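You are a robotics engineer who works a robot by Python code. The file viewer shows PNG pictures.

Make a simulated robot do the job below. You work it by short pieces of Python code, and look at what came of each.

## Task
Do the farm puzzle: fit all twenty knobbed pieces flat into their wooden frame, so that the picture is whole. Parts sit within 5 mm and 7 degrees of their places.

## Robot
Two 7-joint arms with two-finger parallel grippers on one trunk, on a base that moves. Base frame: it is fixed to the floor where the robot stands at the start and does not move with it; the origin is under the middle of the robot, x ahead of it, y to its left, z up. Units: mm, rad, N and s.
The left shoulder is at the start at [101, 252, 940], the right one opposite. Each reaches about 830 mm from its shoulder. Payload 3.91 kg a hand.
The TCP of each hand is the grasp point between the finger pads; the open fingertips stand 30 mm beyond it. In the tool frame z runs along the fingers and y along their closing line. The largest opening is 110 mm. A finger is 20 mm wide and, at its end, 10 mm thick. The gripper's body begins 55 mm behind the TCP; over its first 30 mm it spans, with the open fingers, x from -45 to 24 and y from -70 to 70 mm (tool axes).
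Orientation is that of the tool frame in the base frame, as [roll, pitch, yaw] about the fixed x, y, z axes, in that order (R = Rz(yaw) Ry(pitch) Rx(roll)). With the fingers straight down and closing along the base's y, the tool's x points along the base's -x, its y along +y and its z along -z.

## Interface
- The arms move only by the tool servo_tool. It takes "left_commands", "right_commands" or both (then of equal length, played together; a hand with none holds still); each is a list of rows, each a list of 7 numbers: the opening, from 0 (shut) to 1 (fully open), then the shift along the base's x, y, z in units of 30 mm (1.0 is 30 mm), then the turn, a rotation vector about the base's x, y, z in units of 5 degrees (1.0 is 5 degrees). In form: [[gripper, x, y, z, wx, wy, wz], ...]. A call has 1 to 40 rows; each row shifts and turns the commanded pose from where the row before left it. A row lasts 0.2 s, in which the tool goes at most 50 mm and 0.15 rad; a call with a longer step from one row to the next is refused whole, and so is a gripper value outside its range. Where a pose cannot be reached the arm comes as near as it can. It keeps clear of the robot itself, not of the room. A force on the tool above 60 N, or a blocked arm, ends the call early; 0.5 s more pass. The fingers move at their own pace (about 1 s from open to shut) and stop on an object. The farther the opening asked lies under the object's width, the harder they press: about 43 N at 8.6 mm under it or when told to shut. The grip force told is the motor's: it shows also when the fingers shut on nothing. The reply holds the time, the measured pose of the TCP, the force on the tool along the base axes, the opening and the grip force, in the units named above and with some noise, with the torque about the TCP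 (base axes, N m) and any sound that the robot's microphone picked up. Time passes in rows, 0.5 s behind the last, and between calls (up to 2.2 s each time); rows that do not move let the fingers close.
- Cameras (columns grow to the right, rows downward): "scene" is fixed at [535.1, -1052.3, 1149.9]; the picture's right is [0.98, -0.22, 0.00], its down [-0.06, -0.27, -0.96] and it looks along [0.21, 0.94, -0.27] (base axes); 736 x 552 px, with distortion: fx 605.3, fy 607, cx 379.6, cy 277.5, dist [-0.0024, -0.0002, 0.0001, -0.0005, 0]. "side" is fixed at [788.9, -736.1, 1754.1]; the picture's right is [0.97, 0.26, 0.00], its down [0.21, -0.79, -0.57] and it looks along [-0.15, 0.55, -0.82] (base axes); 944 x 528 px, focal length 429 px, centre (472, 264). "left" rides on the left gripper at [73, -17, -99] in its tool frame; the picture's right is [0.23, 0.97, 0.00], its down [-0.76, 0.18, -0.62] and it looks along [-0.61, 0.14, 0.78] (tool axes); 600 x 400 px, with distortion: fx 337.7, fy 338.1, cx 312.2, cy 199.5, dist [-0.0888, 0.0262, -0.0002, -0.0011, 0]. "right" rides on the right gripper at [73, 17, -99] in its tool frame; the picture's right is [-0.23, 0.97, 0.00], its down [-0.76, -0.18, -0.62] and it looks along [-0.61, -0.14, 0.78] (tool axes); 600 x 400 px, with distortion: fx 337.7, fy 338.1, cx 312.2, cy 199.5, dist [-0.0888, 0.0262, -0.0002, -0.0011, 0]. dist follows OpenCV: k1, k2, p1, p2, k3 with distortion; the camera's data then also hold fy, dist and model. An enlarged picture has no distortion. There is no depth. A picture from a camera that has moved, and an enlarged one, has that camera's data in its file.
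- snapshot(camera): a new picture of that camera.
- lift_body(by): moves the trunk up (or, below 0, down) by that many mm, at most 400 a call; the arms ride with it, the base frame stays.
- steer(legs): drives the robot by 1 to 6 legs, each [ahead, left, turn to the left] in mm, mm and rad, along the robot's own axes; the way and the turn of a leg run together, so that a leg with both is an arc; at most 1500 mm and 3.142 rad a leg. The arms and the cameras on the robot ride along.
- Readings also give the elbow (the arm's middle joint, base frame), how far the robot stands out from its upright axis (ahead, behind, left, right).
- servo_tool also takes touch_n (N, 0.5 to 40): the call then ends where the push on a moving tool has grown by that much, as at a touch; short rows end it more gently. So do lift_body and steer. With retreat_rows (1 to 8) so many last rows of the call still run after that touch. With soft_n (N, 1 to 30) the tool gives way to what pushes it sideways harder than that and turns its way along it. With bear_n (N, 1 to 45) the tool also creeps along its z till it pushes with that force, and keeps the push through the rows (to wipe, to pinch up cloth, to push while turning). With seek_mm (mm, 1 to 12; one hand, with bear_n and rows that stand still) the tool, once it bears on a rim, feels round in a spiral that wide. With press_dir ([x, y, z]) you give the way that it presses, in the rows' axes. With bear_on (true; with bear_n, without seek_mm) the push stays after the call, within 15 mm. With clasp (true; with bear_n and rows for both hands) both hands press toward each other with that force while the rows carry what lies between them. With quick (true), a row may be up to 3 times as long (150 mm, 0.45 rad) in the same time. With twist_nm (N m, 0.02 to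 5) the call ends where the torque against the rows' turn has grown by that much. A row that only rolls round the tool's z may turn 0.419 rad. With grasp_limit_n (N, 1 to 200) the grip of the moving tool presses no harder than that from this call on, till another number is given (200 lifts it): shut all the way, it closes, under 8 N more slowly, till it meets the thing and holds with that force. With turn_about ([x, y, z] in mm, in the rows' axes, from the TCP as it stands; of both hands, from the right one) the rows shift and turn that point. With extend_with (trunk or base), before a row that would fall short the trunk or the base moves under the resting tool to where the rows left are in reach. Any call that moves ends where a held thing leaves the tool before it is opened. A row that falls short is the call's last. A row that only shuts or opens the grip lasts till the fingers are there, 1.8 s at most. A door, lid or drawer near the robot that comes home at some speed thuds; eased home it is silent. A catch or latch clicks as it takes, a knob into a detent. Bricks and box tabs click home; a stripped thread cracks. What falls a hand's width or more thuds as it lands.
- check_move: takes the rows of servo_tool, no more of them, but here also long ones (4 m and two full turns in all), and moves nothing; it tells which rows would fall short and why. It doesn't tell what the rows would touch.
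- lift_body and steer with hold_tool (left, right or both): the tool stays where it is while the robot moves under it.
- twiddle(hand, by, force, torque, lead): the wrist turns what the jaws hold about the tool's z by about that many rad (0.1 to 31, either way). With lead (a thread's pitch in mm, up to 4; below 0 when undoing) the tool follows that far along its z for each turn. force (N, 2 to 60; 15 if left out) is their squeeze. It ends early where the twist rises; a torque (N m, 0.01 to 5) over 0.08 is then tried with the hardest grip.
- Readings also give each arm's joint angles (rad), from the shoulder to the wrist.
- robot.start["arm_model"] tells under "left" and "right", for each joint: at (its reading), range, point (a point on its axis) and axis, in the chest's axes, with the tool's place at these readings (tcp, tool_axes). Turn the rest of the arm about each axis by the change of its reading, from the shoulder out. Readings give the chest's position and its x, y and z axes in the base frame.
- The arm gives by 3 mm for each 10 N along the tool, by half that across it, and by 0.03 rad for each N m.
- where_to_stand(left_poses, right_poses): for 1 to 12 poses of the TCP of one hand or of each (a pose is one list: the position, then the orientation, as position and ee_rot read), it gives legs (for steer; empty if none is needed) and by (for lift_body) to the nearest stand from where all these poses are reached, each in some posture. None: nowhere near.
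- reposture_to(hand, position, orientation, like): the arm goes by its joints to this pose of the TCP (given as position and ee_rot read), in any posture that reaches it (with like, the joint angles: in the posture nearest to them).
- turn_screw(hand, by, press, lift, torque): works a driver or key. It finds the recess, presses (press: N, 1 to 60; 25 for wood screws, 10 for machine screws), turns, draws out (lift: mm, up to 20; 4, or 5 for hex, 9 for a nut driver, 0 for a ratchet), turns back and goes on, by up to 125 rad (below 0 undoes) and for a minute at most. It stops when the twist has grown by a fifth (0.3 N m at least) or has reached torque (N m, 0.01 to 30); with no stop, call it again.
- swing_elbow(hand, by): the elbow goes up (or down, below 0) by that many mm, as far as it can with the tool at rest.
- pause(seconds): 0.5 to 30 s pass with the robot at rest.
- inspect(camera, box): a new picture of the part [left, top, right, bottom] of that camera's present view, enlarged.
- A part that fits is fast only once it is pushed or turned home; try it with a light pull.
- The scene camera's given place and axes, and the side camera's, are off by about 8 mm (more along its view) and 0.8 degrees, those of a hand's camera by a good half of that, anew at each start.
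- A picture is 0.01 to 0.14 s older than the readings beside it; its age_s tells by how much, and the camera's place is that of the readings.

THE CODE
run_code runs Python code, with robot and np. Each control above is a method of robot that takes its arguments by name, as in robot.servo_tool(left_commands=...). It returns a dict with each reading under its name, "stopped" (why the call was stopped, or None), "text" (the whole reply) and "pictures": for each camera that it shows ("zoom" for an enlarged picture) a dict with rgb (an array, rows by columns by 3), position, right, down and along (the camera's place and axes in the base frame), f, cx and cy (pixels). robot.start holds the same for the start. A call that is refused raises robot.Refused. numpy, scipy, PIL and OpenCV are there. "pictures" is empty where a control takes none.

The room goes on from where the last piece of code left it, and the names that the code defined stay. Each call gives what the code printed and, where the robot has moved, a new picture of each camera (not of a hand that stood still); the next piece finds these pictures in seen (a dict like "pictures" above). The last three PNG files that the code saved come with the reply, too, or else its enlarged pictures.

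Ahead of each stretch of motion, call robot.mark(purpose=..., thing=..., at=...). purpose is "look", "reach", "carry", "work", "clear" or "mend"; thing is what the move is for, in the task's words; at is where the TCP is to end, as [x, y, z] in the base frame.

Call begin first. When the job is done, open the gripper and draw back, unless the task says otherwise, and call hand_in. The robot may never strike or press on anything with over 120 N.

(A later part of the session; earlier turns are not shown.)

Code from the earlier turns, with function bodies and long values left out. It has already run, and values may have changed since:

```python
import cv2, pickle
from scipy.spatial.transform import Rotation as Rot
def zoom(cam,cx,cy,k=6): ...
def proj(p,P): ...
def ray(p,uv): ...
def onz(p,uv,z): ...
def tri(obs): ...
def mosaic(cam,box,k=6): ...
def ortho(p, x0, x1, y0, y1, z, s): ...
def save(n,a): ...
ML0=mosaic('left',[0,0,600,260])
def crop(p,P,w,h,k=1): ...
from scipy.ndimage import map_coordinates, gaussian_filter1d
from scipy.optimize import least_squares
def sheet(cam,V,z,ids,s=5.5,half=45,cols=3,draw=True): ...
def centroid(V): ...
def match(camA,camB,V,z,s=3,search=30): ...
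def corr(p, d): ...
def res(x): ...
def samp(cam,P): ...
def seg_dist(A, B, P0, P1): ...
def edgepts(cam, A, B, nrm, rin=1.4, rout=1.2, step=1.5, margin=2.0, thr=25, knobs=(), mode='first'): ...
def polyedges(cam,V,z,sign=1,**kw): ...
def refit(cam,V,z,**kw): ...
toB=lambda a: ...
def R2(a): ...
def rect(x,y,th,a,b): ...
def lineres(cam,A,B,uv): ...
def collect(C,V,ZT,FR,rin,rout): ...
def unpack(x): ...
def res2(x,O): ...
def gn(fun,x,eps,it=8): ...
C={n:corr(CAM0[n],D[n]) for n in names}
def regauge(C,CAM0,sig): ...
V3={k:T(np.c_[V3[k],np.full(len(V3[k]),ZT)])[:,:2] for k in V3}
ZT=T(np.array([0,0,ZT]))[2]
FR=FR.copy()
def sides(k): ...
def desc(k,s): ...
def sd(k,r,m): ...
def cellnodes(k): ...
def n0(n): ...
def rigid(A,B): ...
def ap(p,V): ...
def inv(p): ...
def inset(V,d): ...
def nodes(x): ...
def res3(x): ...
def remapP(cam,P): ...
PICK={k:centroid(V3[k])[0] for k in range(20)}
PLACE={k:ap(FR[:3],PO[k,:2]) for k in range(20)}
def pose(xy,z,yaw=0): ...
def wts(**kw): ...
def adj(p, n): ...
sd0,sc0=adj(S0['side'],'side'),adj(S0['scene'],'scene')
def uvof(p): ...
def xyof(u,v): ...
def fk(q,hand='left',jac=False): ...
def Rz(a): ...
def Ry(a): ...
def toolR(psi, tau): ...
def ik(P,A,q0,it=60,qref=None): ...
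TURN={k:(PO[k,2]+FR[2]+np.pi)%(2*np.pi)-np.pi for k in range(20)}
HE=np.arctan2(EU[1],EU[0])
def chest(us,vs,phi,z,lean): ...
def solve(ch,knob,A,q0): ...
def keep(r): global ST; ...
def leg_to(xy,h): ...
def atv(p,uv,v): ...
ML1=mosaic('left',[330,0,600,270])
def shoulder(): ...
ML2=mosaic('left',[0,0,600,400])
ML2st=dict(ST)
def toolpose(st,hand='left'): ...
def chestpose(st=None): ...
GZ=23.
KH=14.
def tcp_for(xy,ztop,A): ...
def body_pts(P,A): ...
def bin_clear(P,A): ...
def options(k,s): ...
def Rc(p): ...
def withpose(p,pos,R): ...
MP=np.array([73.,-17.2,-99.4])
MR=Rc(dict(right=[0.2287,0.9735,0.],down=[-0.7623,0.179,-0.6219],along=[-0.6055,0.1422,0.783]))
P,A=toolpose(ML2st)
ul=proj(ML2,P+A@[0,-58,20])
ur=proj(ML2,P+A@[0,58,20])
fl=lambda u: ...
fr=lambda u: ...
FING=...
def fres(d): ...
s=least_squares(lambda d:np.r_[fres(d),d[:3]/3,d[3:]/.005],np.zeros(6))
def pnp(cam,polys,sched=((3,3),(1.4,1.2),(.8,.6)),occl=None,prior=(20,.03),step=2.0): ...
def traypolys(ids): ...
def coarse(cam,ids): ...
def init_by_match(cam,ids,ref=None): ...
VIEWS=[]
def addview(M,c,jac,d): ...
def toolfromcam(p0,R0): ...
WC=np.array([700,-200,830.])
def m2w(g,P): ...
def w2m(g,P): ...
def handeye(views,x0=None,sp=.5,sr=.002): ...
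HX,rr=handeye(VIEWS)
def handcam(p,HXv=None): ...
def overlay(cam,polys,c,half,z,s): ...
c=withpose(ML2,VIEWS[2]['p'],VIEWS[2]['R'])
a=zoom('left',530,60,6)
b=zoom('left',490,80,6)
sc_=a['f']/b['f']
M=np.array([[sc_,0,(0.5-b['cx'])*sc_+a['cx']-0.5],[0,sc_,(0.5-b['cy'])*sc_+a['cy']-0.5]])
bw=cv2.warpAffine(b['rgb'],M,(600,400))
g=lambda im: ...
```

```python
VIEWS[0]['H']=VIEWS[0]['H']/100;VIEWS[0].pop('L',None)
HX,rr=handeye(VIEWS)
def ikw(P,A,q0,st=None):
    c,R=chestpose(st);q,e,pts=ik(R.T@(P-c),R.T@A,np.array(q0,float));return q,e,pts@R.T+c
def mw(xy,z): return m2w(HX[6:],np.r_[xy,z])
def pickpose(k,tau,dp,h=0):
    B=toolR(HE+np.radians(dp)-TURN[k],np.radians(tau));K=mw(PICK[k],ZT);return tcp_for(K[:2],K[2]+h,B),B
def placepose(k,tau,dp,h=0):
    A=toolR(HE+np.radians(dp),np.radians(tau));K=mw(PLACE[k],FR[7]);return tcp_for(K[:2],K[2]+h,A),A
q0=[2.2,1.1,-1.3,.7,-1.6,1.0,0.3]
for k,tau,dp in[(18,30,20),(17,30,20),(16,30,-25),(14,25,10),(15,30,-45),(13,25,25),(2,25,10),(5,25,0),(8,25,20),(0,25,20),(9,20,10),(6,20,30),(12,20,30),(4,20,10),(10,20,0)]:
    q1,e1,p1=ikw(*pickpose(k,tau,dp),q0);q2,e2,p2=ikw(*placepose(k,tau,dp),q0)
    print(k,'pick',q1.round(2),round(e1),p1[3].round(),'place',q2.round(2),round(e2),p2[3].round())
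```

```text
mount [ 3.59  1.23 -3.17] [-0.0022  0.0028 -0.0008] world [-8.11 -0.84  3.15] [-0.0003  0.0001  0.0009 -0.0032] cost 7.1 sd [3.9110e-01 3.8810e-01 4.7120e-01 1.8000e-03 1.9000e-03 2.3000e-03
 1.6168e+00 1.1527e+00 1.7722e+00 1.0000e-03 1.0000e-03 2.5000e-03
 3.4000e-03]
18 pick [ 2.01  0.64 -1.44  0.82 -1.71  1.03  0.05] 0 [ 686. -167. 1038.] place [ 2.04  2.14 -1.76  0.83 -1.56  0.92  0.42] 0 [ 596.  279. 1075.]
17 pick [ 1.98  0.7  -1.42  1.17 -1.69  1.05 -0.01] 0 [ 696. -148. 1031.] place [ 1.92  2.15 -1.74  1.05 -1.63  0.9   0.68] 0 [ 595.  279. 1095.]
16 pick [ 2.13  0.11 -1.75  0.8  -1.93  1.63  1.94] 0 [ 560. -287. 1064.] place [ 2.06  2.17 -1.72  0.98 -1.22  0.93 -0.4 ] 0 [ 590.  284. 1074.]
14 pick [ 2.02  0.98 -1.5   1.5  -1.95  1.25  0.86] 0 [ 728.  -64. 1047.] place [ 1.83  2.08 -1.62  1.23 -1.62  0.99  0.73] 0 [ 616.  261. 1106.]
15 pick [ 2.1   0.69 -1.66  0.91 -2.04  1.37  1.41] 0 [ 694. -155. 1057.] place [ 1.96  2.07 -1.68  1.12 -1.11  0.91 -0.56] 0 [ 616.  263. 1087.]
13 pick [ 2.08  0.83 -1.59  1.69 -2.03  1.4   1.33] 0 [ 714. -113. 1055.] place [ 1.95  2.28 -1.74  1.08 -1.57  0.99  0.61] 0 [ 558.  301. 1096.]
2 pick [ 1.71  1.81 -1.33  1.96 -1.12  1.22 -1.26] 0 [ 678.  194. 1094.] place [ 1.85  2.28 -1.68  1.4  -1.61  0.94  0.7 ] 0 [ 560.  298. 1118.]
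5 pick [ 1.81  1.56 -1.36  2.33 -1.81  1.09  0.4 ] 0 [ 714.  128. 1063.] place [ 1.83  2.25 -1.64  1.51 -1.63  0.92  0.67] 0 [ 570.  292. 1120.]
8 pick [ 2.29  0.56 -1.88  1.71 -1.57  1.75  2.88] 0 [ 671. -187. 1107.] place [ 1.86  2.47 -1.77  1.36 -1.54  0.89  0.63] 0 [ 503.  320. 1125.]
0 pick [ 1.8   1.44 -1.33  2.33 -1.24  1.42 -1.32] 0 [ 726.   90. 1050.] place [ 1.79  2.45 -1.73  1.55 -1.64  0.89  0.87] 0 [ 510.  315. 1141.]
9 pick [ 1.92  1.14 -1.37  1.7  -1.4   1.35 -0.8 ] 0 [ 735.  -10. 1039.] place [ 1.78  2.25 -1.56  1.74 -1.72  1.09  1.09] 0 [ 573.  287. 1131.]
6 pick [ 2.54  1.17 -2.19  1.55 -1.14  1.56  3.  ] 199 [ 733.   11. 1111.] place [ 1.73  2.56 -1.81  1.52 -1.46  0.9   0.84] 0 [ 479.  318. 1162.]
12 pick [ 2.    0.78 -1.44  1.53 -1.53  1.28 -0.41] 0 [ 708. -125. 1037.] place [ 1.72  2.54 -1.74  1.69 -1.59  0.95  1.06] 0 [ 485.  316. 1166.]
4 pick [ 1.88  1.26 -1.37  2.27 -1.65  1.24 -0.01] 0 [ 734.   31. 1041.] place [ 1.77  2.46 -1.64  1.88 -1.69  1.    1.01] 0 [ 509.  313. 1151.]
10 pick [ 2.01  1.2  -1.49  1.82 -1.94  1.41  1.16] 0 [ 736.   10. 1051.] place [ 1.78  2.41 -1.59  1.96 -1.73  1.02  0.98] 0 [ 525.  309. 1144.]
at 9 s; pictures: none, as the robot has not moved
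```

```python
P,A=pickpose(18,30,20,100);q1,e,_=ikw(P,A,q0);qa=np.array(ST['left_joint angles']);c,R=chestpose()
for t in np.linspace(0,1,11):
    p,a,J,pts=fk(qa+(q1-qa)*t,jac=True);W=R@p+c;print(round(t,1),uvof(W).round(),W[2].round(),'tip z',(R@(p+30*a[:,2])+c)[2].round(),'elbow',(R@pts[3]+c).round())
print(q1.round(2),P.round(1))
```

```text
0.0 [-165. -488.] 1202.0 tip z 1172.0 elbow [ 531. -241. 1249.]
0.1 [-146. -599.] 1209.0 tip z 1182.0 elbow [ 551. -241. 1234.]
0.2 [ -96. -696.] 1245.0 tip z 1225.0 elbow [ 570. -239. 1218.]
0.3 [ -33. -759.] 1295.0 tip z 1287.0 elbow [ 588. -236. 1201.]
0.4 [  19. -786.] 1340.0 tip z 1343.0 elbow [ 605. -231. 1184.]
0.5 [  47. -792.] 1360.0 tip z 1371.0 elbow [ 621. -225. 1167.]
0.6 [  57. -793.] 1339.0 tip z 1351.0 elbow [ 636. -217. 1150.]
0.7 [  70. -798.] 1271.0 tip z 1278.0 elbow [ 649. -207. 1133.]
0.8 [ 112. -797.] 1168.0 tip z 1164.0 elbow [ 662. -197. 1116.]
0.9 [ 192. -772.] 1055.0 tip z 1038.0 elbow [ 674. -184. 1099.]
1.0 [ 300. -709.] 964.0 tip z 938.0 elbow [ 684. -171. 1084.]
[ 2.17  0.63 -1.41  0.8  -1.69  1.21  0.03] [ 832.6 -542.5  964.3]
at 9 s; pictures: none, as the robot has not moved
```

```python
robot.mark(purpose='reach',thing='the sun piece',at=[float(v) for v in pickpose(18,30,20)[0]])
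eul=lambda A:[float(v) for v in Rot.from_matrix(A).as_euler('xyz')]
r=keep(robot.reposture_to(hand='left',position=[float(v) for v in P],orientation=eul(A),like=[float(v) for v in q1]));print(r['text'])
```

```text
clock: 15.2
left_position: [832.6, -542.3, 963.3]
left_ee_rot: [3.139, -0.523, -1.24]
left_ft_force: [0.0, 0.1, 0.2]
left_wrist_torque: [0.0, -0.01, 0.0]
left_opening: 110.0
left_grip_force: 0.1
left_joint angles: [2.161, 0.625, -1.395, 0.799, -1.705, 1.208, 0.035]
left_elbow: [683.6, -172.1, 1082.9]
right_position: [57.1, -528.2, 1207.2]
right_ee_rot: [-3.141, -0.001, 2.034]
right_ft_force: [-0.3, -0.2, 0.2]
right_wrist_torque: [-0.02, 0.02, 0.01]
right_opening: 110.0
right_grip_force: 0.1
right_joint angles: [0.386, 2.438, 0.675, 1.712, 2.484, -1.73, 0.607]
right_elbow: [-198.1, -368.2, 1324.0]
trunk travel left (down, up): [-330.0, 184.0]
robot x, y, heading: [140.2, -37.4, -1.104]
stands out: [793.0, 310.0, 490.0, 535.0]
chest position: [170.5, -89.5, 1079.5]
chest axes: [[0.3813, -0.7589, -0.5278], [0.8936, 0.4489, 0.0001], [0.2369, -0.4717, 0.8493]]
stops so far: 1
at 15 s; pictures: scene, left, side
```

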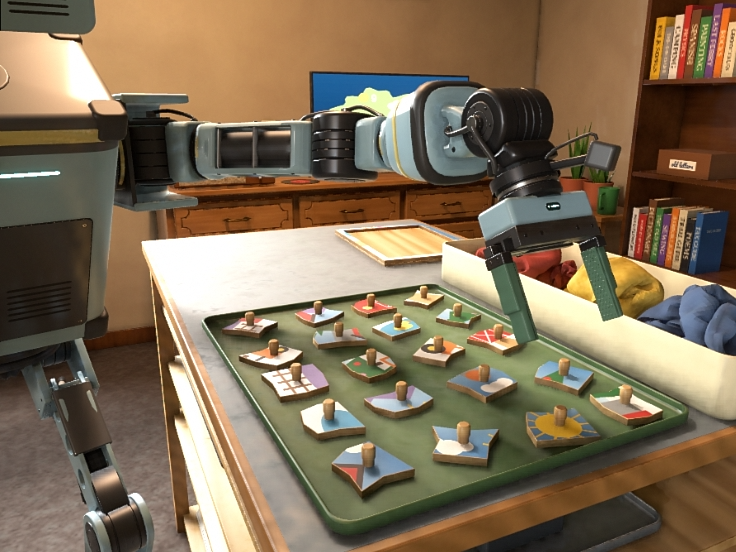

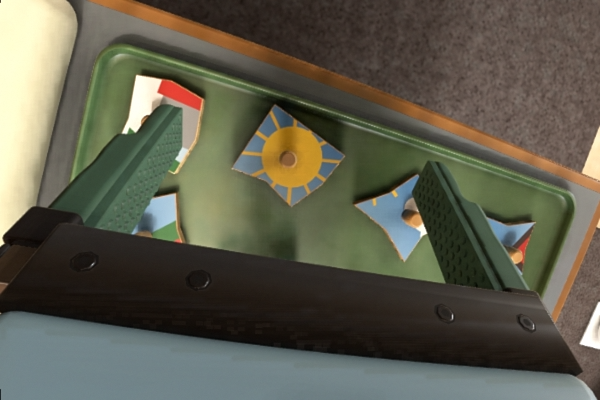

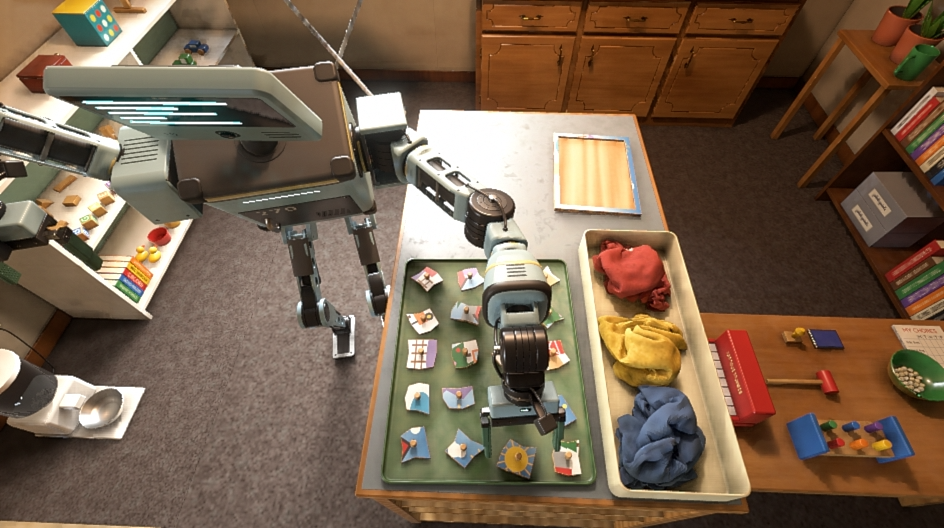

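```python
M=mosaic('left',[110,60,550,280]);ML3=M
def fingerpoly(op,grow=1.5):
    # tool-frame hulls of the two fingers and the body
    h=op/2;out=[]
    for s in(-1,1):
        out.append(np.array([[x,s*y,z] for x in(-10-grow,10+grow) for y,z in((h-grow,30+grow),(h+10+grow,30+grow),(h+11+grow,5),(h-grow,5))]))
        out.append(np.array([[x,s*y,z] for x in(-11-grow,11+grow) for y,z in((h-grow,8),(h+15+grow,8),(h+17+grow,-55),(h-grow,-55))]))
    out.append(np.array([[x,y,z] for x in(-45,15+grow) for y in(-75,75) for z in(-52,-70)]))
    return out
def occluder(M,op):
    cam=withpose(M,MP+HX[:3],Rot.from_rotvec(HX[3:6]).as_matrix()@MR);m=np.zeros(M['rgb'].shape[:2],np.uint8)
    for H in fingerpoly(op): cv2.fillConvexPoly(m,cv2.convexHull(np.round(proj(cam,H)).astype(np.int32)),1)
    def f(uv):
        u=np.clip(np.round(uv).astype(int),0,[m.shape[1]-1,m.shape[0]-1]);return m[u[:,1],u[:,0]]>0
    f.mask=m;return f
oc=occluder(M,110)
c0=handcam(M)
c,d,n,e,J=pnp(c0,traypolys([18,17,19,15,16]),occl=oc,sched=((4,4),(2.5,2.5),(1.4,1.2),(.9,.7)),prior=(5,.004))
print(d.round(4),n,e)
im=M['rgb'].copy();im[oc.mask>0]=im[oc.mask>0]//2+np.array([100,0,0],np.uint8)
save('o1.png',cv2.resize(im,None,fx=.5,fy=.5,interpolation=cv2.INTER_AREA))
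save('o2.png',overlay(c,[(V3[18],ZT,(0,255,255))],PICK[18],(42,38),ZT,16))
c3,J3,d3=c,J,d
```

```text
[ 2.1251e+00 -1.9078e+00 -1.5888e+00 -1.7000e-03  4.1000e-03  2.1000e-03] 277 0.12635237918657993
at 15 s; pictures: o1.png, o2.png
```

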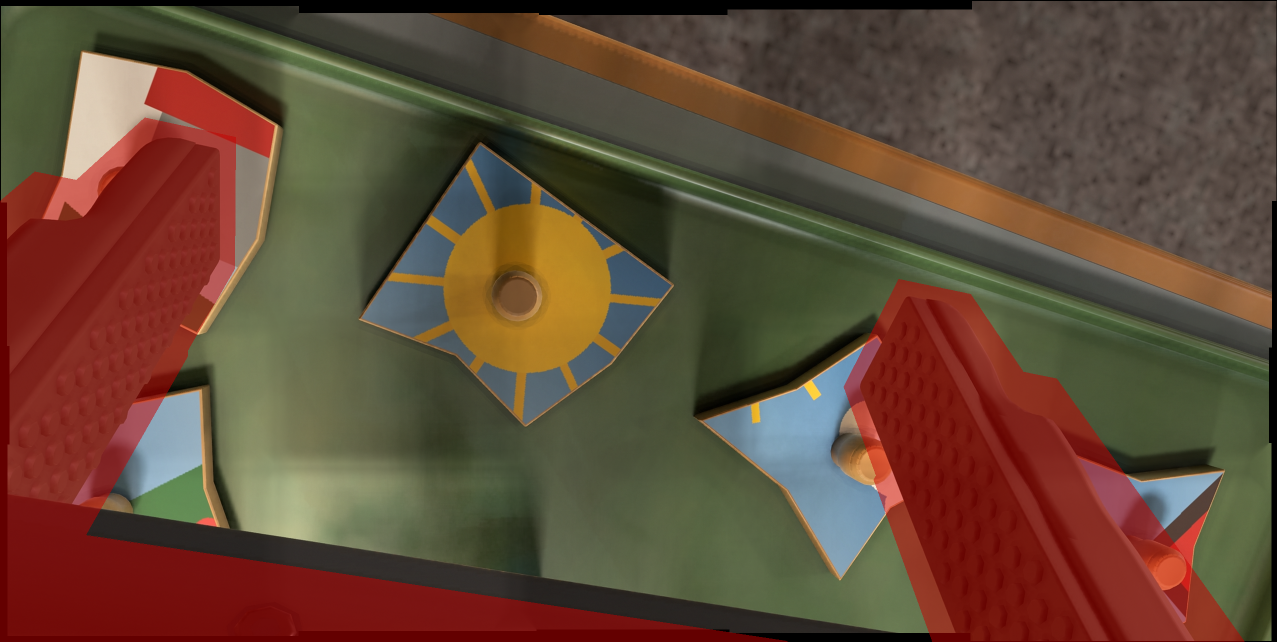

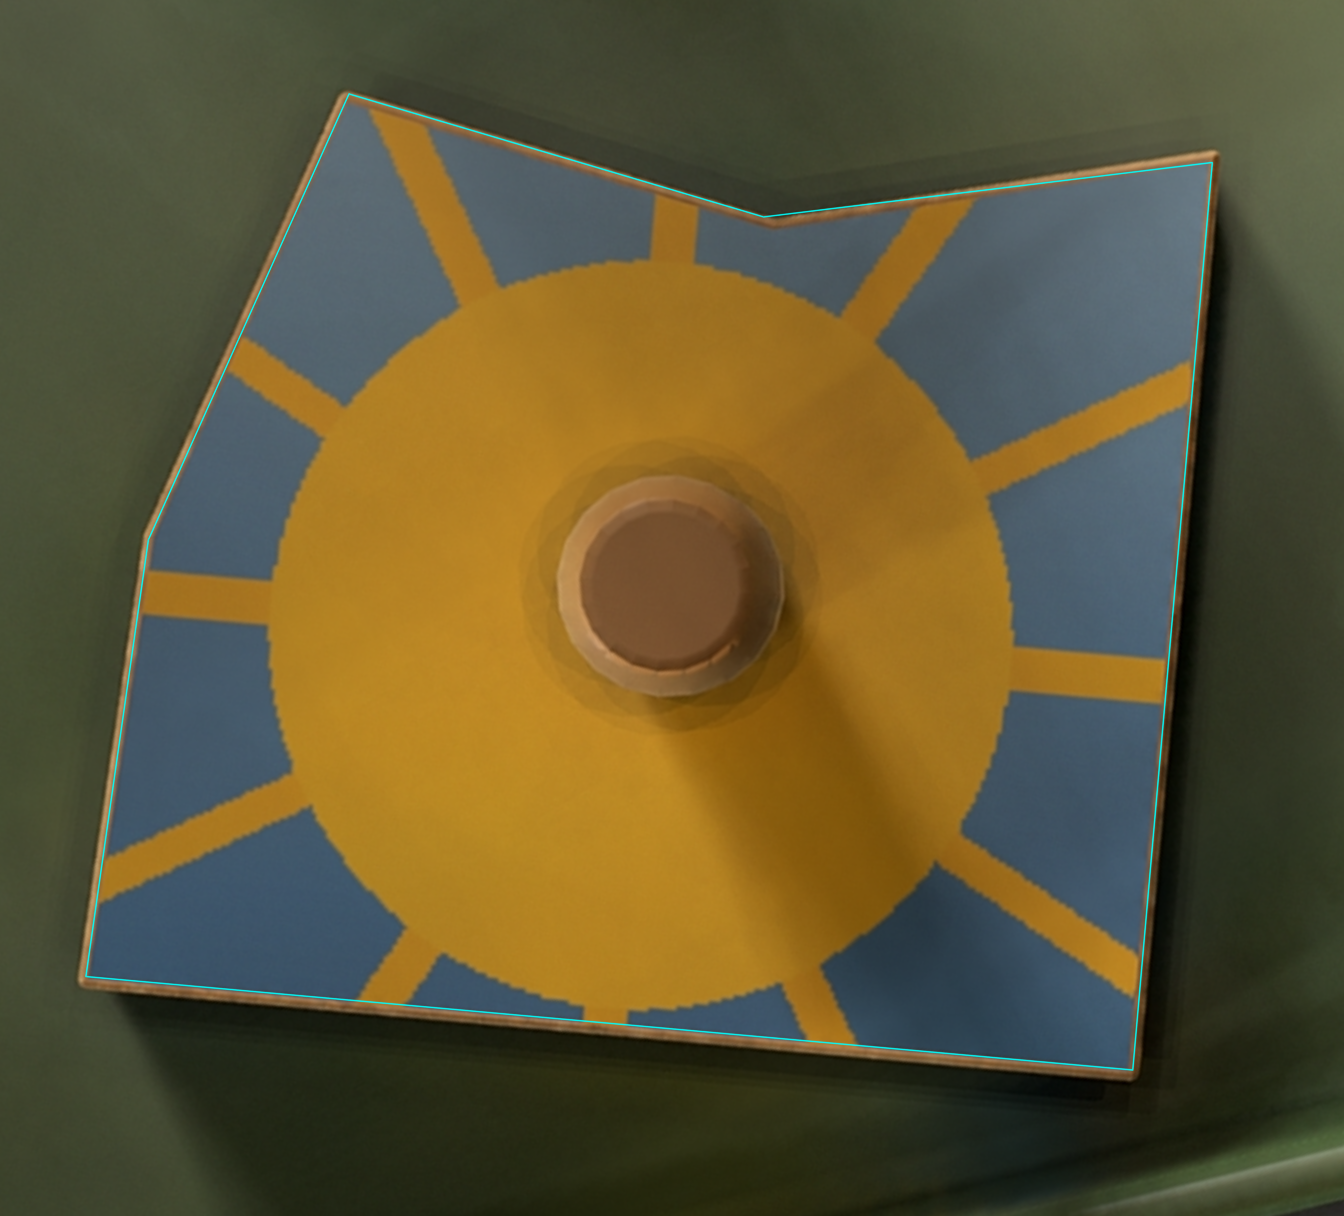

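View /workdir/runs/start0/o2.png

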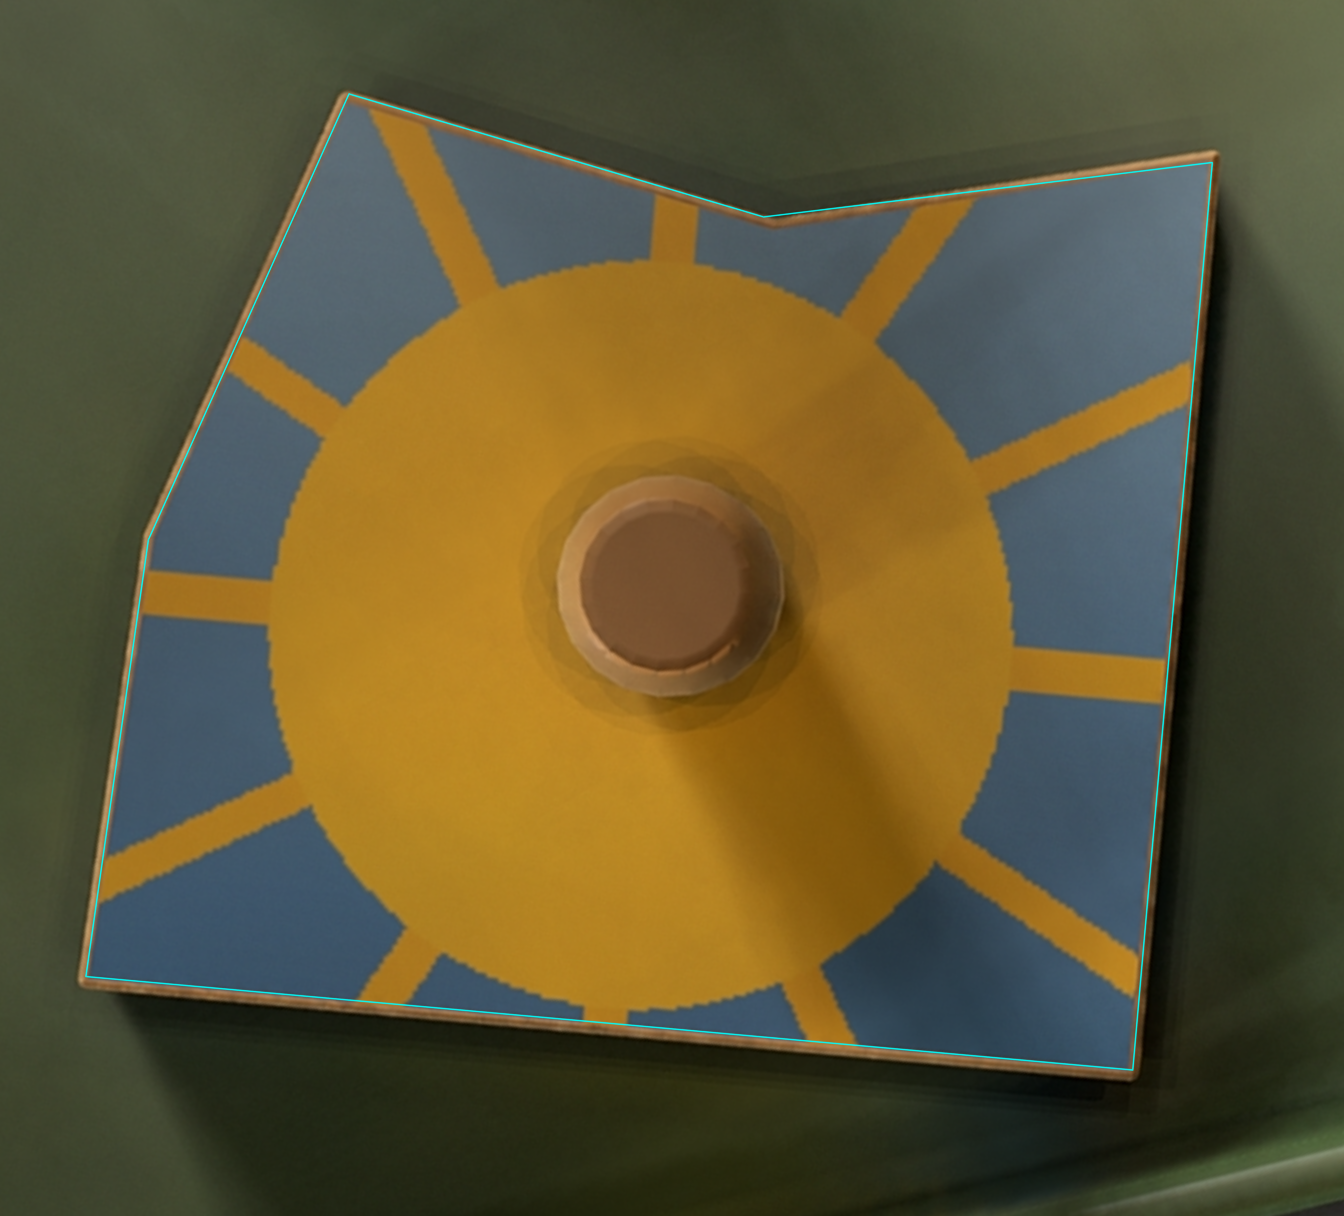

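```python
def strips(cam,V,z,r=2.5,s=24,sl=8):
    out=[]
    for i in range(len(V)):
        A=np.r_[V[i],z];B=np.r_[V[(i+1)%len(V)],z];L=np.linalg.norm(B-A);tg=(B-A)/L;n=np.array([tg[1],-tg[0],0])
        P=A+(np.arange(int(min(L,60)*sl))/sl)[:,None,None]*tg+(np.arange(-r*s,r*s)/s)[None,:,None]*n
        v,_=samp(cam,P);im=np.zeros((60*sl,v.shape[1]+6,3),np.uint8);im[:len(v),:v.shape[1]]=np.clip(v,0,255);im[::20,int(r*s)]=(0,255,255);out.append(im)
    return np.hstack(out)
a=strips(c3,V3[18],ZT);b=strips(c3,V3[19],ZT);cc=strips(c3,V3[17],ZT)
W=max(a.shape[1],b.shape[1],cc.shape[1]);pad=lambda x:np.pad(x,((0,0),(0,W-x.shape[1]),(0,0)))
save('o1.png',np.vstack([pad(a)[:300],pad(b)[:280],pad(cc)[:300]]))
for i in range(6):
    V=V3[18];A=np.r_[V[i],ZT];B=np.r_[V[(i+1)%6],ZT];L=np.linalg.norm(B-A);tg=(B-A)/L;n=np.array([tg[1],-tg[0],0])
    ts=np.arange(-1.5,1.8,.02);P=A+np.linspace(.4*L,.55*L,30)[:,None,None]*tg+ts[None,:,None]*n
    v=np.median(samp(c3,P)[0],0);g=np.linalg.norm(gaussian_filter1d(v,3,axis=0,order=1),axis=1)*7.5
    idx=np.nonzero((g[1:-1]>g[:-2])&(g[1:-1]>g[2:])&(g[1:-1]>6))[0]+1
    print(i,[(round(ts[j],2),int(g[j])) for j in idx])
```

```text
0 [(np.float64(-0.22), 43), (np.float64(0.08), 35), (np.float64(0.38), 101), (np.float64(0.64), 13)]
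1 [(np.float64(-1.14), 42), (np.float64(0.06), 63), (np.float64(0.3), 44), (np.float64(0.52), 13), (np.float64(0.74), 92), (np.float64(1.02), 10)]
2 [(np.float64(0.04), 44), (np.float64(0.28), 10), (np.float64(0.52), 69), (np.float64(1.46), 9), (np.float64(1.66), 9)]
3 [(np.float64(-0.34), 27), (np.float64(-0.12), 30), (np.float64(0.28), 78), (np.float64(0.54), 8)]
4 [(np.float64(-0.54), 25), (np.float64(-0.32), 27), (np.float64(0.12), 72), (np.float64(0.38), 10)]
5 [(np.float64(-0.14), 28), (np.float64(0.12), 35), (np.float64(0.44), 78), (np.float64(0.7), 10)]
at 15 s; pictures: o1.png
```

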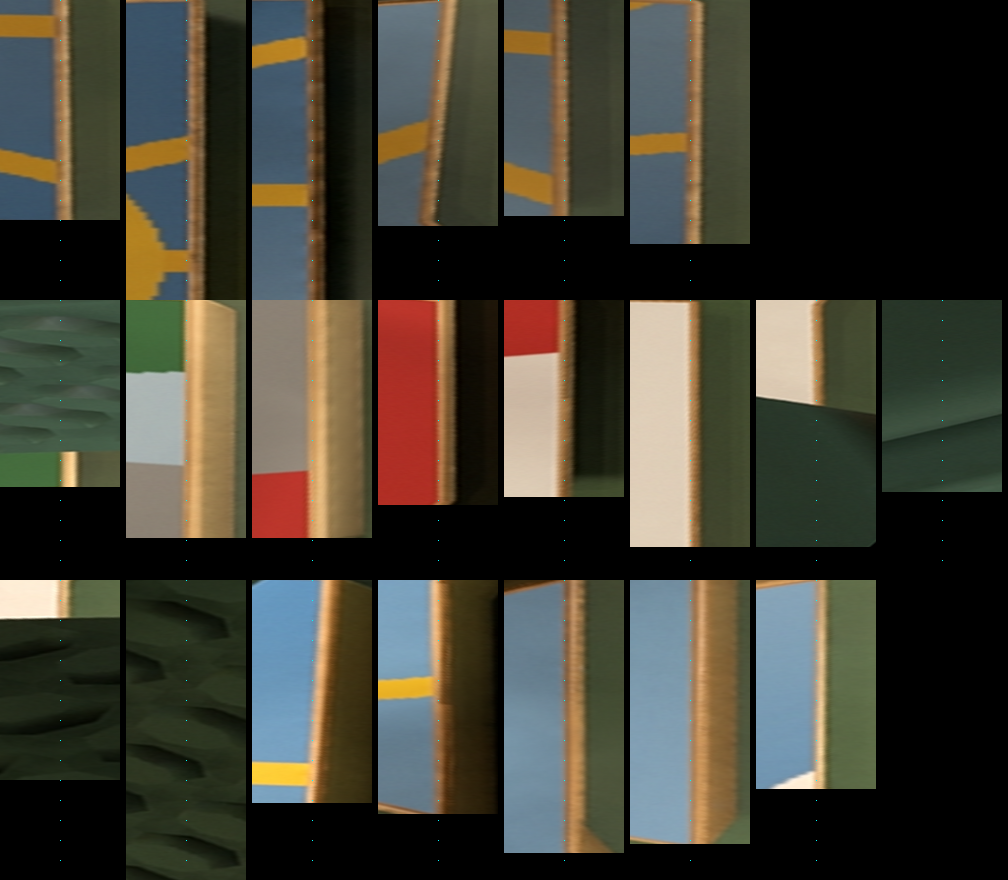

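```python
RIM=0.6
def fineedge(cam,A,B,nrm,rin=1.0,rout=0.8,occl=None,knobs=(),step=0.8,margin=1.5,thr=11):
    # A,B 3d; returns inlier image points of the print's border (the innermost straight line)
    L=np.linalg.norm(B-A);tg=(B-A)/L;ss=np.arange(margin,L-margin,step);dt=0.03
    ts=np.arange(-rin-0.4,rout+0.9,dt);ws=np.linspace(-0.35,0.35,4)
    P0=A+ss[:,None]*tg;uv0=proj(cam,P0);H,W=cam['rgb'].shape[:2]
    ok=(uv0[:,0]>0)&(uv0[:,0]<W)&(uv0[:,1]>0)&(uv0[:,1]<H)
    if occl is not None: ok&=~occl(uv0)
    for K0,K1 in knobs: ok&=seg_dist(cam['position'],P0,K0,K1)>8.5
    ss=ss[ok]
    if len(ss)<5: return np.zeros((0,2))
    v,ok=samp(cam,A+ss[:,None,None,None]*tg+ts[None,:,None,None]*nrm+ws[None,None,:,None]*tg);ok=ok.all((1,2));v=v.mean(2)[ok];ss=ss[ok]
    if len(ss)<5: return np.zeros((0,2))
    m=A+ss.mean()*tg;a=proj(cam,m+tg)-proj(cam,m);b=proj(cam,m+nrm)-proj(cam,m);ppm=abs(a[0]*b[1]-a[1]*b[0])/np.linalg.norm(a)
    sg=max(0.6/ppm,0.065)/dt
    g=np.linalg.norm(gaussian_filter1d(v,sg,axis=1,order=1),axis=-1)*sg*2.5
    pk=(g[:,1:-1]>g[:,:-2])&(g[:,1:-1]>=g[:,2:])&(g[:,1:-1]>thr)
    # drop the weak ringing beside a strong edge
    from scipy.ndimage import maximum_filter1d
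    pk&=(g>0.27*maximum_filter1d(g,int(4.0/ppm/dt)*2+1,axis=1))[:,1:-1]
    I,Jx=np.nonzero(pk);Jx=Jx+1
    if len(I)<5: return np.zeros((0,2))
    T=ts[Jx]+dt*0.5*(g[I,Jx-1]-g[I,Jx+1])/(g[I,Jx-1]-2*g[I,Jx]+g[I,Jx+1]);S=ss[I];sm=ss.mean()
    tol=max(0.06,0.55/ppm);ms=min(0.06,1.2*max(rin,rout)/max(np.ptp(ss),8))
    sl=np.linspace(-ms,ms,2*int(ms*np.ptp(ss)/2/0.04)+3);of=np.arange(-rin,rout+0.6,0.03)
    Rr=T[None,None,:]-of[None,:,None]-sl[:,None,None]*(S-sm)[None,None,:]
    sc=np.exp(-0.5*(Rr/tol)**2).sum(2)/len(ss)
    i0=np.unravel_index(sc.argmax(),sc.shape)[0];pr=sc[max(i0-1,0):i0+2].max(0)
    if pr.max()<0.4: return np.zeros((0,2))
    c_=np.nonzero((pr[1:-1]>=pr[:-2])&(pr[1:-1]>pr[2:])&(pr[1:-1]>max(0.36,0.48*pr.max())))[0]+1
    if len(c_)==0 or of[c_[0]]>rout: return np.zeros((0,2))
    o,s_=of[c_[0]],sl[i0]
    for _ in range(3):
        inl=np.abs(T-o-s_*(S-sm))<1.8*tol
        if inl.sum()<5: return np.zeros((0,2))
        s_,o=np.polyfit(S[inl]-sm,T[inl],1)
    return proj(cam,A+S[inl,None]*tg+T[inl,None]*nrm)
def fineedges(cam,X,sign=1,up=np.array([0,0,1.]),**kw):
    out=[]
    for i in range(len(X)):
        A,B=X[i],X[(i+1)%len(X)];tg=(B-A)/np.linalg.norm(B-A);out.append(fineedge(cam,A,B,sign*np.cross(tg,up),**kw))
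    return out
def z3(V,z): return np.c_[V,np.full(len(V),z)]
kn=lambda xy,z:[(np.r_[xy,z],np.r_[xy,z+20])]
for k in(18,17,19,15,16):
    V=inset(V3[k],0.2);E=fineedges(c3,z3(V,ZT),occl=oc,knobs=kn(PICK[k],ZT));o=[]
    for i,uv in enumerate(E):
        if len(uv)==0:o.append(None);continue
        Pp=onz(c3,uv,ZT)[:,:2];A,B=V[i],V[(i+1)%len(V)];tg=(B-A)/np.linalg.norm(B-A);t=(Pp-A)@[tg[1],-tg[0]];pf=np.polyfit((Pp-A)@tg,t,1)
        o.append((len(uv),round(float(t.mean()),2),round(float(pf[0]),3),round(float((t-np.polyval(pf,(Pp-A)@tg)).std()),3)))
    print(k,o)
print('red',tri([(sd0,(622,255)),(sc0,(533,231))]),'yellow',tri([(sd0,(640,340)),(sc0,(612,260))]),'blue',tri([(sd0,(670,410)),(sc0,(700,287))]))
```

```text
18 [(23, -0.0, 0.006, 0.007), (75, 0.26, -0.001, 0.01), (54, -0.01, 0.001, 0.024), (30, -0.17, -0.034, 0.018), (29, -0.34, 0.003, 0.026), (33, 0.07, -0.003, 0.02)]
17 [None, None, (23, 0.25, -0.023, 0.005), (30, -0.04, 0.008, 0.012), (39, 0.18, 0.001, 0.01), (38, 0.21, -0.002, 0.005), (28, 0.19, -0.001, 0.016)]
19 [None, (19, 0.1, -0.006, 0.007), (34, 0.02, 0.002, 0.005), (29, 0.16, 0.001, 0.004), (27, -0.04, -0.001, 0.021), (35, 0.18, 0.002, 0.011), None, None]
15 [None, (14, 0.22, -0.004, 0.022), (30, -0.16, -0.044, 0.007), (11, -0.13, -0.001, 0.006), None, None]
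16 [None, None, (29, 0.18, -0.003, 0.008), (33, -0.03, -0.003, 0.006), None, None, None]
red (array([1015.04792002,  -99.26138962,  934.38073784]), [22.695721095638987, 22.69572109563881]) yellow (array([1053.26942116, -296.68393551,  926.34271271]), [10.367439970530535, 10.367439970530567]) blue (array([1108.7610063 , -420.93426972,  917.38488601]), [2.8839795578735794, 2.8839795578737597])
at 15 s; pictures: none, as the robot has not moved
```

```python
VP={k:inset(V3[k],0.2) for k in range(20)}      # print border on the tray, model frame
VSIG={k:np.full(len(V3[k]),0.22) for k in range(20)}
ONTRAY=set(range(20))
def ends(uv):
    m=uv.mean(0);d=np.linalg.svd(uv-m,full_matrices=False)[2][0];t=(uv-m)@d;s=t.std()
    return np.array([m-d*s*1.2,m+d*s*1.2])
def visible(cam,xy,z,pad=250):
    u=proj(cam,np.r_[xy,z]);H,W=cam['rgb'].shape[:2];return (np.r_[xy,z]-cam['position'])@cam['along']>30 and -pad<u[0]<W+pad and -pad<u[1]<H+pad
def pnp2(c0,items,occl,prior=(1.,.004),sched=((2.5,2.),(.9,.7)),d0=None,knobs=()):
    # items: (X 3d polygon, sign, sigma per edge, knobs)
    c0=dict(c0);samp(c0,np.zeros((1,3)));d=np.zeros(6) if d0 is None else d0
    for rin,rout in sched:
        c=corr(c0,d);As=[];Bs=[];U=[];Sg=[]
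        for X,sg,sig_,kk in items:
            for i,uv in enumerate(fineedges(c,X,sg,rin=rin,rout=rout,occl=occl,knobs=list(kk)+list(knobs))):
                if len(uv)<8: continue
                for u in ends(uv): As.append(X[i]);Bs.append(X[(i+1)%len(X)]);U.append(u);Sg.append(sig_[i]*max(1,(20/len(uv))**.5))
        As,Bs,U,Sg=map(np.array,(As,Bs,U,Sg));ppm=c['f']/np.linalg.norm(As-c['position'],axis=1)
        def f(d):
            r=lineres(corr(c0,d),As,Bs,U)/ppm/Sg;r=np.sign(r)*2*np.sqrt(np.log1p(r*r/4)) if rob else r/3
            return np.r_[r,d[:3]/prior[0],d[3:]/prior[1]]
        for rob in(False,True):
            s=least_squares(f,d,x_scale=[1,1,1,.003,.003,.003],loss='linear' if rob else 'soft_l1');d=s.x
    e=lineres(corr(c0,d),As,Bs,U)/ppm
    return corr(c0,d),d,len(U)//2,float(np.median(np.abs(e))),s.jac[:-6]
def trayitems(cam,skip=()): return [(z3(VP[k],ZT),1,VSIG[k],kn(PICK[k],ZT)) for k in ONTRAY if k not in skip and visible(cam,PICK[k],ZT)]
def refine_outline(cam,V,z,occl,knobs,sig_old,rin=1.0,rout=.8):
    E=fineedges(cam,z3(V,z),occl=occl,knobs=knobs,rin=rin,rout=rout);lines=[];sg=sig_old.copy();rep=[]
    for i,uv in enumerate(E):
        A,B=V[i],V[(i+1)%len(V)];L=np.linalg.norm(B-A);tg=(B-A)/L;n=np.array([tg[1],-tg[0]]);rows=[[1/sig_old[i],-.3*L/sig_old[i],0],[1/sig_old[i],.3*L/sig_old[i],0]]
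        if len(uv)>=8:
            for Pp in onz(cam,ends(uv),z)[:,:2]: rows.append(np.array([1,(Pp-A)@tg-L/2,(Pp-A)@n])/.03)
            if len(uv)*.8>.45*L: sg[i]=.05
        rows=np.array(rows);o,s_=np.linalg.lstsq(rows[:,:2],rows[:,2],rcond=None)[0];lines.append((A+tg*L/2+o*n,tg+s_*n));rep.append((len(uv),round(float(o),2),round(float(s_*L/2),2)))
    W=[]
    for i in range(len(V)):
        (p,d),(q,e)=lines[i-1],lines[i];W.append(p+np.linalg.solve(np.c_[d,-e],q-p)[0]*d)
    return np.array(W),sg,rep
def fingerpoly(op,grow=1.2):
    h=op/2;out=[]
    for s in(-1,1):
        out.append(np.array([[x,s*y,z] for x in(-10-grow,10+grow) for y,z in((h-grow,30+grow),(h+10+grow,30+grow),(h+11+grow,5),(h-grow,5))]))
        out.append(np.array([[x,s*y,z] for x in(-11-grow,11+grow) for y,z in((h-grow,8),(h+15+grow,8),(h+17+grow,-55),(h-grow,-55))]))
    out.append(np.array([[x,y,z] for x in(-45,15+grow) for y in(-75,75) for z in(-47.5,-70)]))
    return out
VIEWS=[]
for M in(ML0,ML1,ML2,ML3):
    c0=handcam(M);c,d,n,e,J=pnp2(c0,trayitems(c0),occluder(M,110),prior=(3,.006),sched=((4,3.5),(2,1.5),(.9,.7)));print(d.round(4),n,round(e,3));addview(M,c,J/1.0,d)
    VIEWS[-1]['H']=VIEWS[-1]['H']*4+np.diag([1e-3]*3+[1e2]*3)
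HX,rr=handeye(VIEWS);print(rr[21:].round(1))
for M,v in zip((ML0,ML1,ML2,ML3),VIEWS):
    c0=handcam(M);print((v['p']-c0['position']).round(2),Rot.from_matrix(v['R']@Rc(c0).T).as_rotvec().round(4))
```

```text
[ 1.0257 -0.483  -0.4318  0.0019 -0.     -0.0017] 25 0.215
[-2.488e-01  4.312e-01 -7.078e-01 -4.000e-04 -1.000e-03 -1.200e-03] 72 0.199
[ 0.4434  0.3148 -0.3569  0.      0.0008 -0.001 ] 81 0.191
[ 2.2209e+00 -2.1296e+00 -1.7426e+00 -7.0000e-04  4.4000e-03  2.1000e-03] 21 0.139
mount [ 3.87  0.85 -3.19] [-0.0034  0.0019 -0.0027] world [-9.74 -0.16  5.19] [-0.0003 -0.0008  0.0035 -0.0056] cost 7.4 sd [0.3273 0.259  0.4697 0.0013 0.0014 0.0015 0.5946 0.5292 0.7825 0.0008
 0.0009 0.0011 0.0012]
[ 0.3  1.1 -0.7 -0.4  0.   0.5  0.6 -0.5  0.4  0.   0.2  0.3 -0.5 -0.5
 -0.3 -0.2 -0.7  0.2 -0.5  0.4  0.6  0.4 -0.5 -1.7]
[-0.27 -0.72  0.48] [ 0.0008  0.     -0.0011]
[-0.3   0.3  -0.23] [-0.     -0.0004 -0.0005]
[0.27 0.25 0.16] [ 0.0004  0.0013 -0.0003]
[ 0.43 -0.09 -0.34] [-0.0009  0.0014  0.0035]
at 15 s; pictures: none, as the robot has not moved
```

```python
def mount(): return MP+HX[:3],Rot.from_rotvec(HX[3:6]).as_matrix()@MR
def tool_of(cam,scale=1.):
    mp,mr=mount();A=Rc(cam)@mr.T;return cam['position']-A@mp/scale,A
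def cam_m2w(c):
    return withpose(c,m2w(HX[6:],c['position']),Rot.from_rotvec(HX[9:12]).as_matrix()@Rc(c))
SHAPE={};KNOB={}
def look_tray(k,M,op,add=True):
    oc=occluder(M,op);c0=handcam(M)
    c,d,n,e,J=pnp2(c0,trayitems(c0),oc,prior=(.8,.003),sched=((2.5,2.),(.9,.7)))
    if add:
        addview(M,c,J,d);VIEWS[-1]['H']=VIEWS[-1]['H']*4+np.diag([1e-3]*3+[1e2]*3)
    V,sg,rep=refine_outline(c,VP[k],ZT,oc,kn(PICK[k],ZT),VSIG[k]);VP[k]=V;VSIG[k]=sg
    cen=centroid(inset(V,-1.2))[0];print('pnp',d[:3].round(2),d[3:].round(4),n,round(e,3),'centre moved',(cen-PICK[k]).round(2),rep)
    PICK[k]=cen;SHAPE[k]=(V-cen)@R2(HX[11]).T*(1+HX[12])
    return c
c=look_tray(18,ML3,110,add=False)
im=overlay(c,[(VP[18],ZT,(0,255,255))],PICK[18],(42,38),ZT,10)
th=np.linspace(0,2*np.pi,40);circ=np.c_[np.cos(th),np.sin(th)]
im2=overlay(c,[(PICK[18]+4.6*circ,ZT+20,(0,255,255)),(PICK[18]+6.5*circ,ZT+17,(0,255,255))],PICK[18],(10,9.5),ZT,40)
save('o1.png',np.hstack([im,im2]))
CMD=list(pickpose(18,30,20,100));CMD[0]=P.copy();CMD[1]=A.copy()
print(CMD[0],toolfromcam(ML3['position'],Rc(ML3))[0],tool_of(cam_m2w(c))[0],Rot.from_matrix(tool_of(cam_m2w(c))[1]@CMD[1].T).as_rotvec(),Rot.from_matrix(toolfromcam(ML3['position'],Rc(ML3))[1]@CMD[1].T).as_rotvec())
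def torows(poses,ops):
    rows=[];P0,A0=CMD
    for (P1,A1),o in zip(poses,ops):
        rows.append([float(np.clip(o/110,0,1))]+[float(v) for v in (P1-P0)/30]+[float(v) for v in np.degrees(Rot.from_matrix(A1@A0.T).as_rotvec())/5]);P0,A0=P1,A1
    return rows
def timed(fn,vmax=44.,wmax=.135,ramp=2.5,n=400,nmin=1):
    # fn(sigma)->(P,A); returns the sigmas of the rows, eased in and out
    sg=np.linspace(0,1,n+1);ps=[fn(s) for s in sg]
    dP=np.array([np.linalg.norm(ps[i+1][0]-ps[i][0]) for i in range(n)]);dA=(Rot.from_matrix([p[1] for p in ps[1:]])*Rot.from_matrix([p[1] for p in ps[:-1]]).inv()).magnitude()
    vm=vmax(sg[1:]) if callable(vmax) else vmax
    cum=np.r_[0,np.cumsum(np.maximum(np.maximum(dP/vm,dA/wmax),1e-9))];N=nmin
    while True:
        i=np.arange(N)+.5;w=np.minimum(1,np.minimum(i+.25,N-i+.25)/ramp)
        if w.sum()>=cum[-1]: break
        N+=1
    return np.interp(np.cumsum(w)/w.sum()*cum[-1],cum,sg)
def send(poses,ops,**kw):
    rows=torows(poses,ops);r=keep(robot.servo_tool(left_commands=rows,**kw))
    if r['stopped'] is None: CMD[0],CMD[1]=poses[-1][0].copy(),poses[-1][1].copy()
    else: print('STOPPED',r['text'])
    return r
def brief(r): print('t',r['clock'],'pos',r['left_position'],'F',r['left_ft_force'],'op',r['left_opening'],'grip',r['left_grip_force'],'q',r['left_joint angles'],'stop',r['stopped'],[l for l in r['text'].split('\n') if ':' not in l or l.split(':')[0] not in r and not l.startswith('stops so far')])
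def line(P1,A1,**kw):
    P0,A0=CMD[0].copy(),CMD[1].copy();rv=Rot.from_matrix(A1@A0.T).as_rotvec()
    fn=lambda s:(P0+(P1-P0)*s,Rot.from_rotvec(rv*s).as_matrix()@A0)
    return [fn(s) for s in timed(fn,n=20,**kw)]
def grasp_target(k,c):
    Pt,At=tool_of(cam_m2w(c));K=mw(PICK[k],ZT)+[0,0,KH]
    return CMD[0]+K-(Pt+At[:,2]*GZ)
Pg=grasp_target(18,c);ps=line(Pg,CMD[1],vmax=30);print(Pg,len(ps),robot.check_move(left_commands=torows(ps,[36]*len(ps)))['text'])
```

```text
pnp [ 0.38 -0.18 -0.34] [-0.0005  0.0012  0.0032] 22 0.14 centre moved [ 0.03 -0.12] [(24, -0.03, 0.08), (75, 0.16, -0.01), (52, -0.0, 0.06), (32, -0.14, -0.46), (29, -0.26, 0.05), (35, 0.06, -0.03)]
Traceback (most recent call last):
  File "code32", line 23, in <module>
    print(CMD[0],toolfromcam(ML3['position'],Rc(ML3))[0],tool_of(cam_m2w(c))[0],Rot.from_matrix(tool_of(cam_m2w(c))[1]@CMD[1].T).as_rotvec(),Rot.from_matrix(toolfromcam(ML3['position'],Rc(ML3))[1]@CMD[1].T).as_rotvec())
                                                                                                ~~~~~~~~~~~~~~~~~~~~~~^~~~~~~~~
ValueError: matmul: Input operand 1 has a mismatch in its core dimension 0, with gufunc signature (n?,k),(k,m?)->(n?,m?) (size 2 is different from 3)
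at 15 s; pictures: o1.png
```

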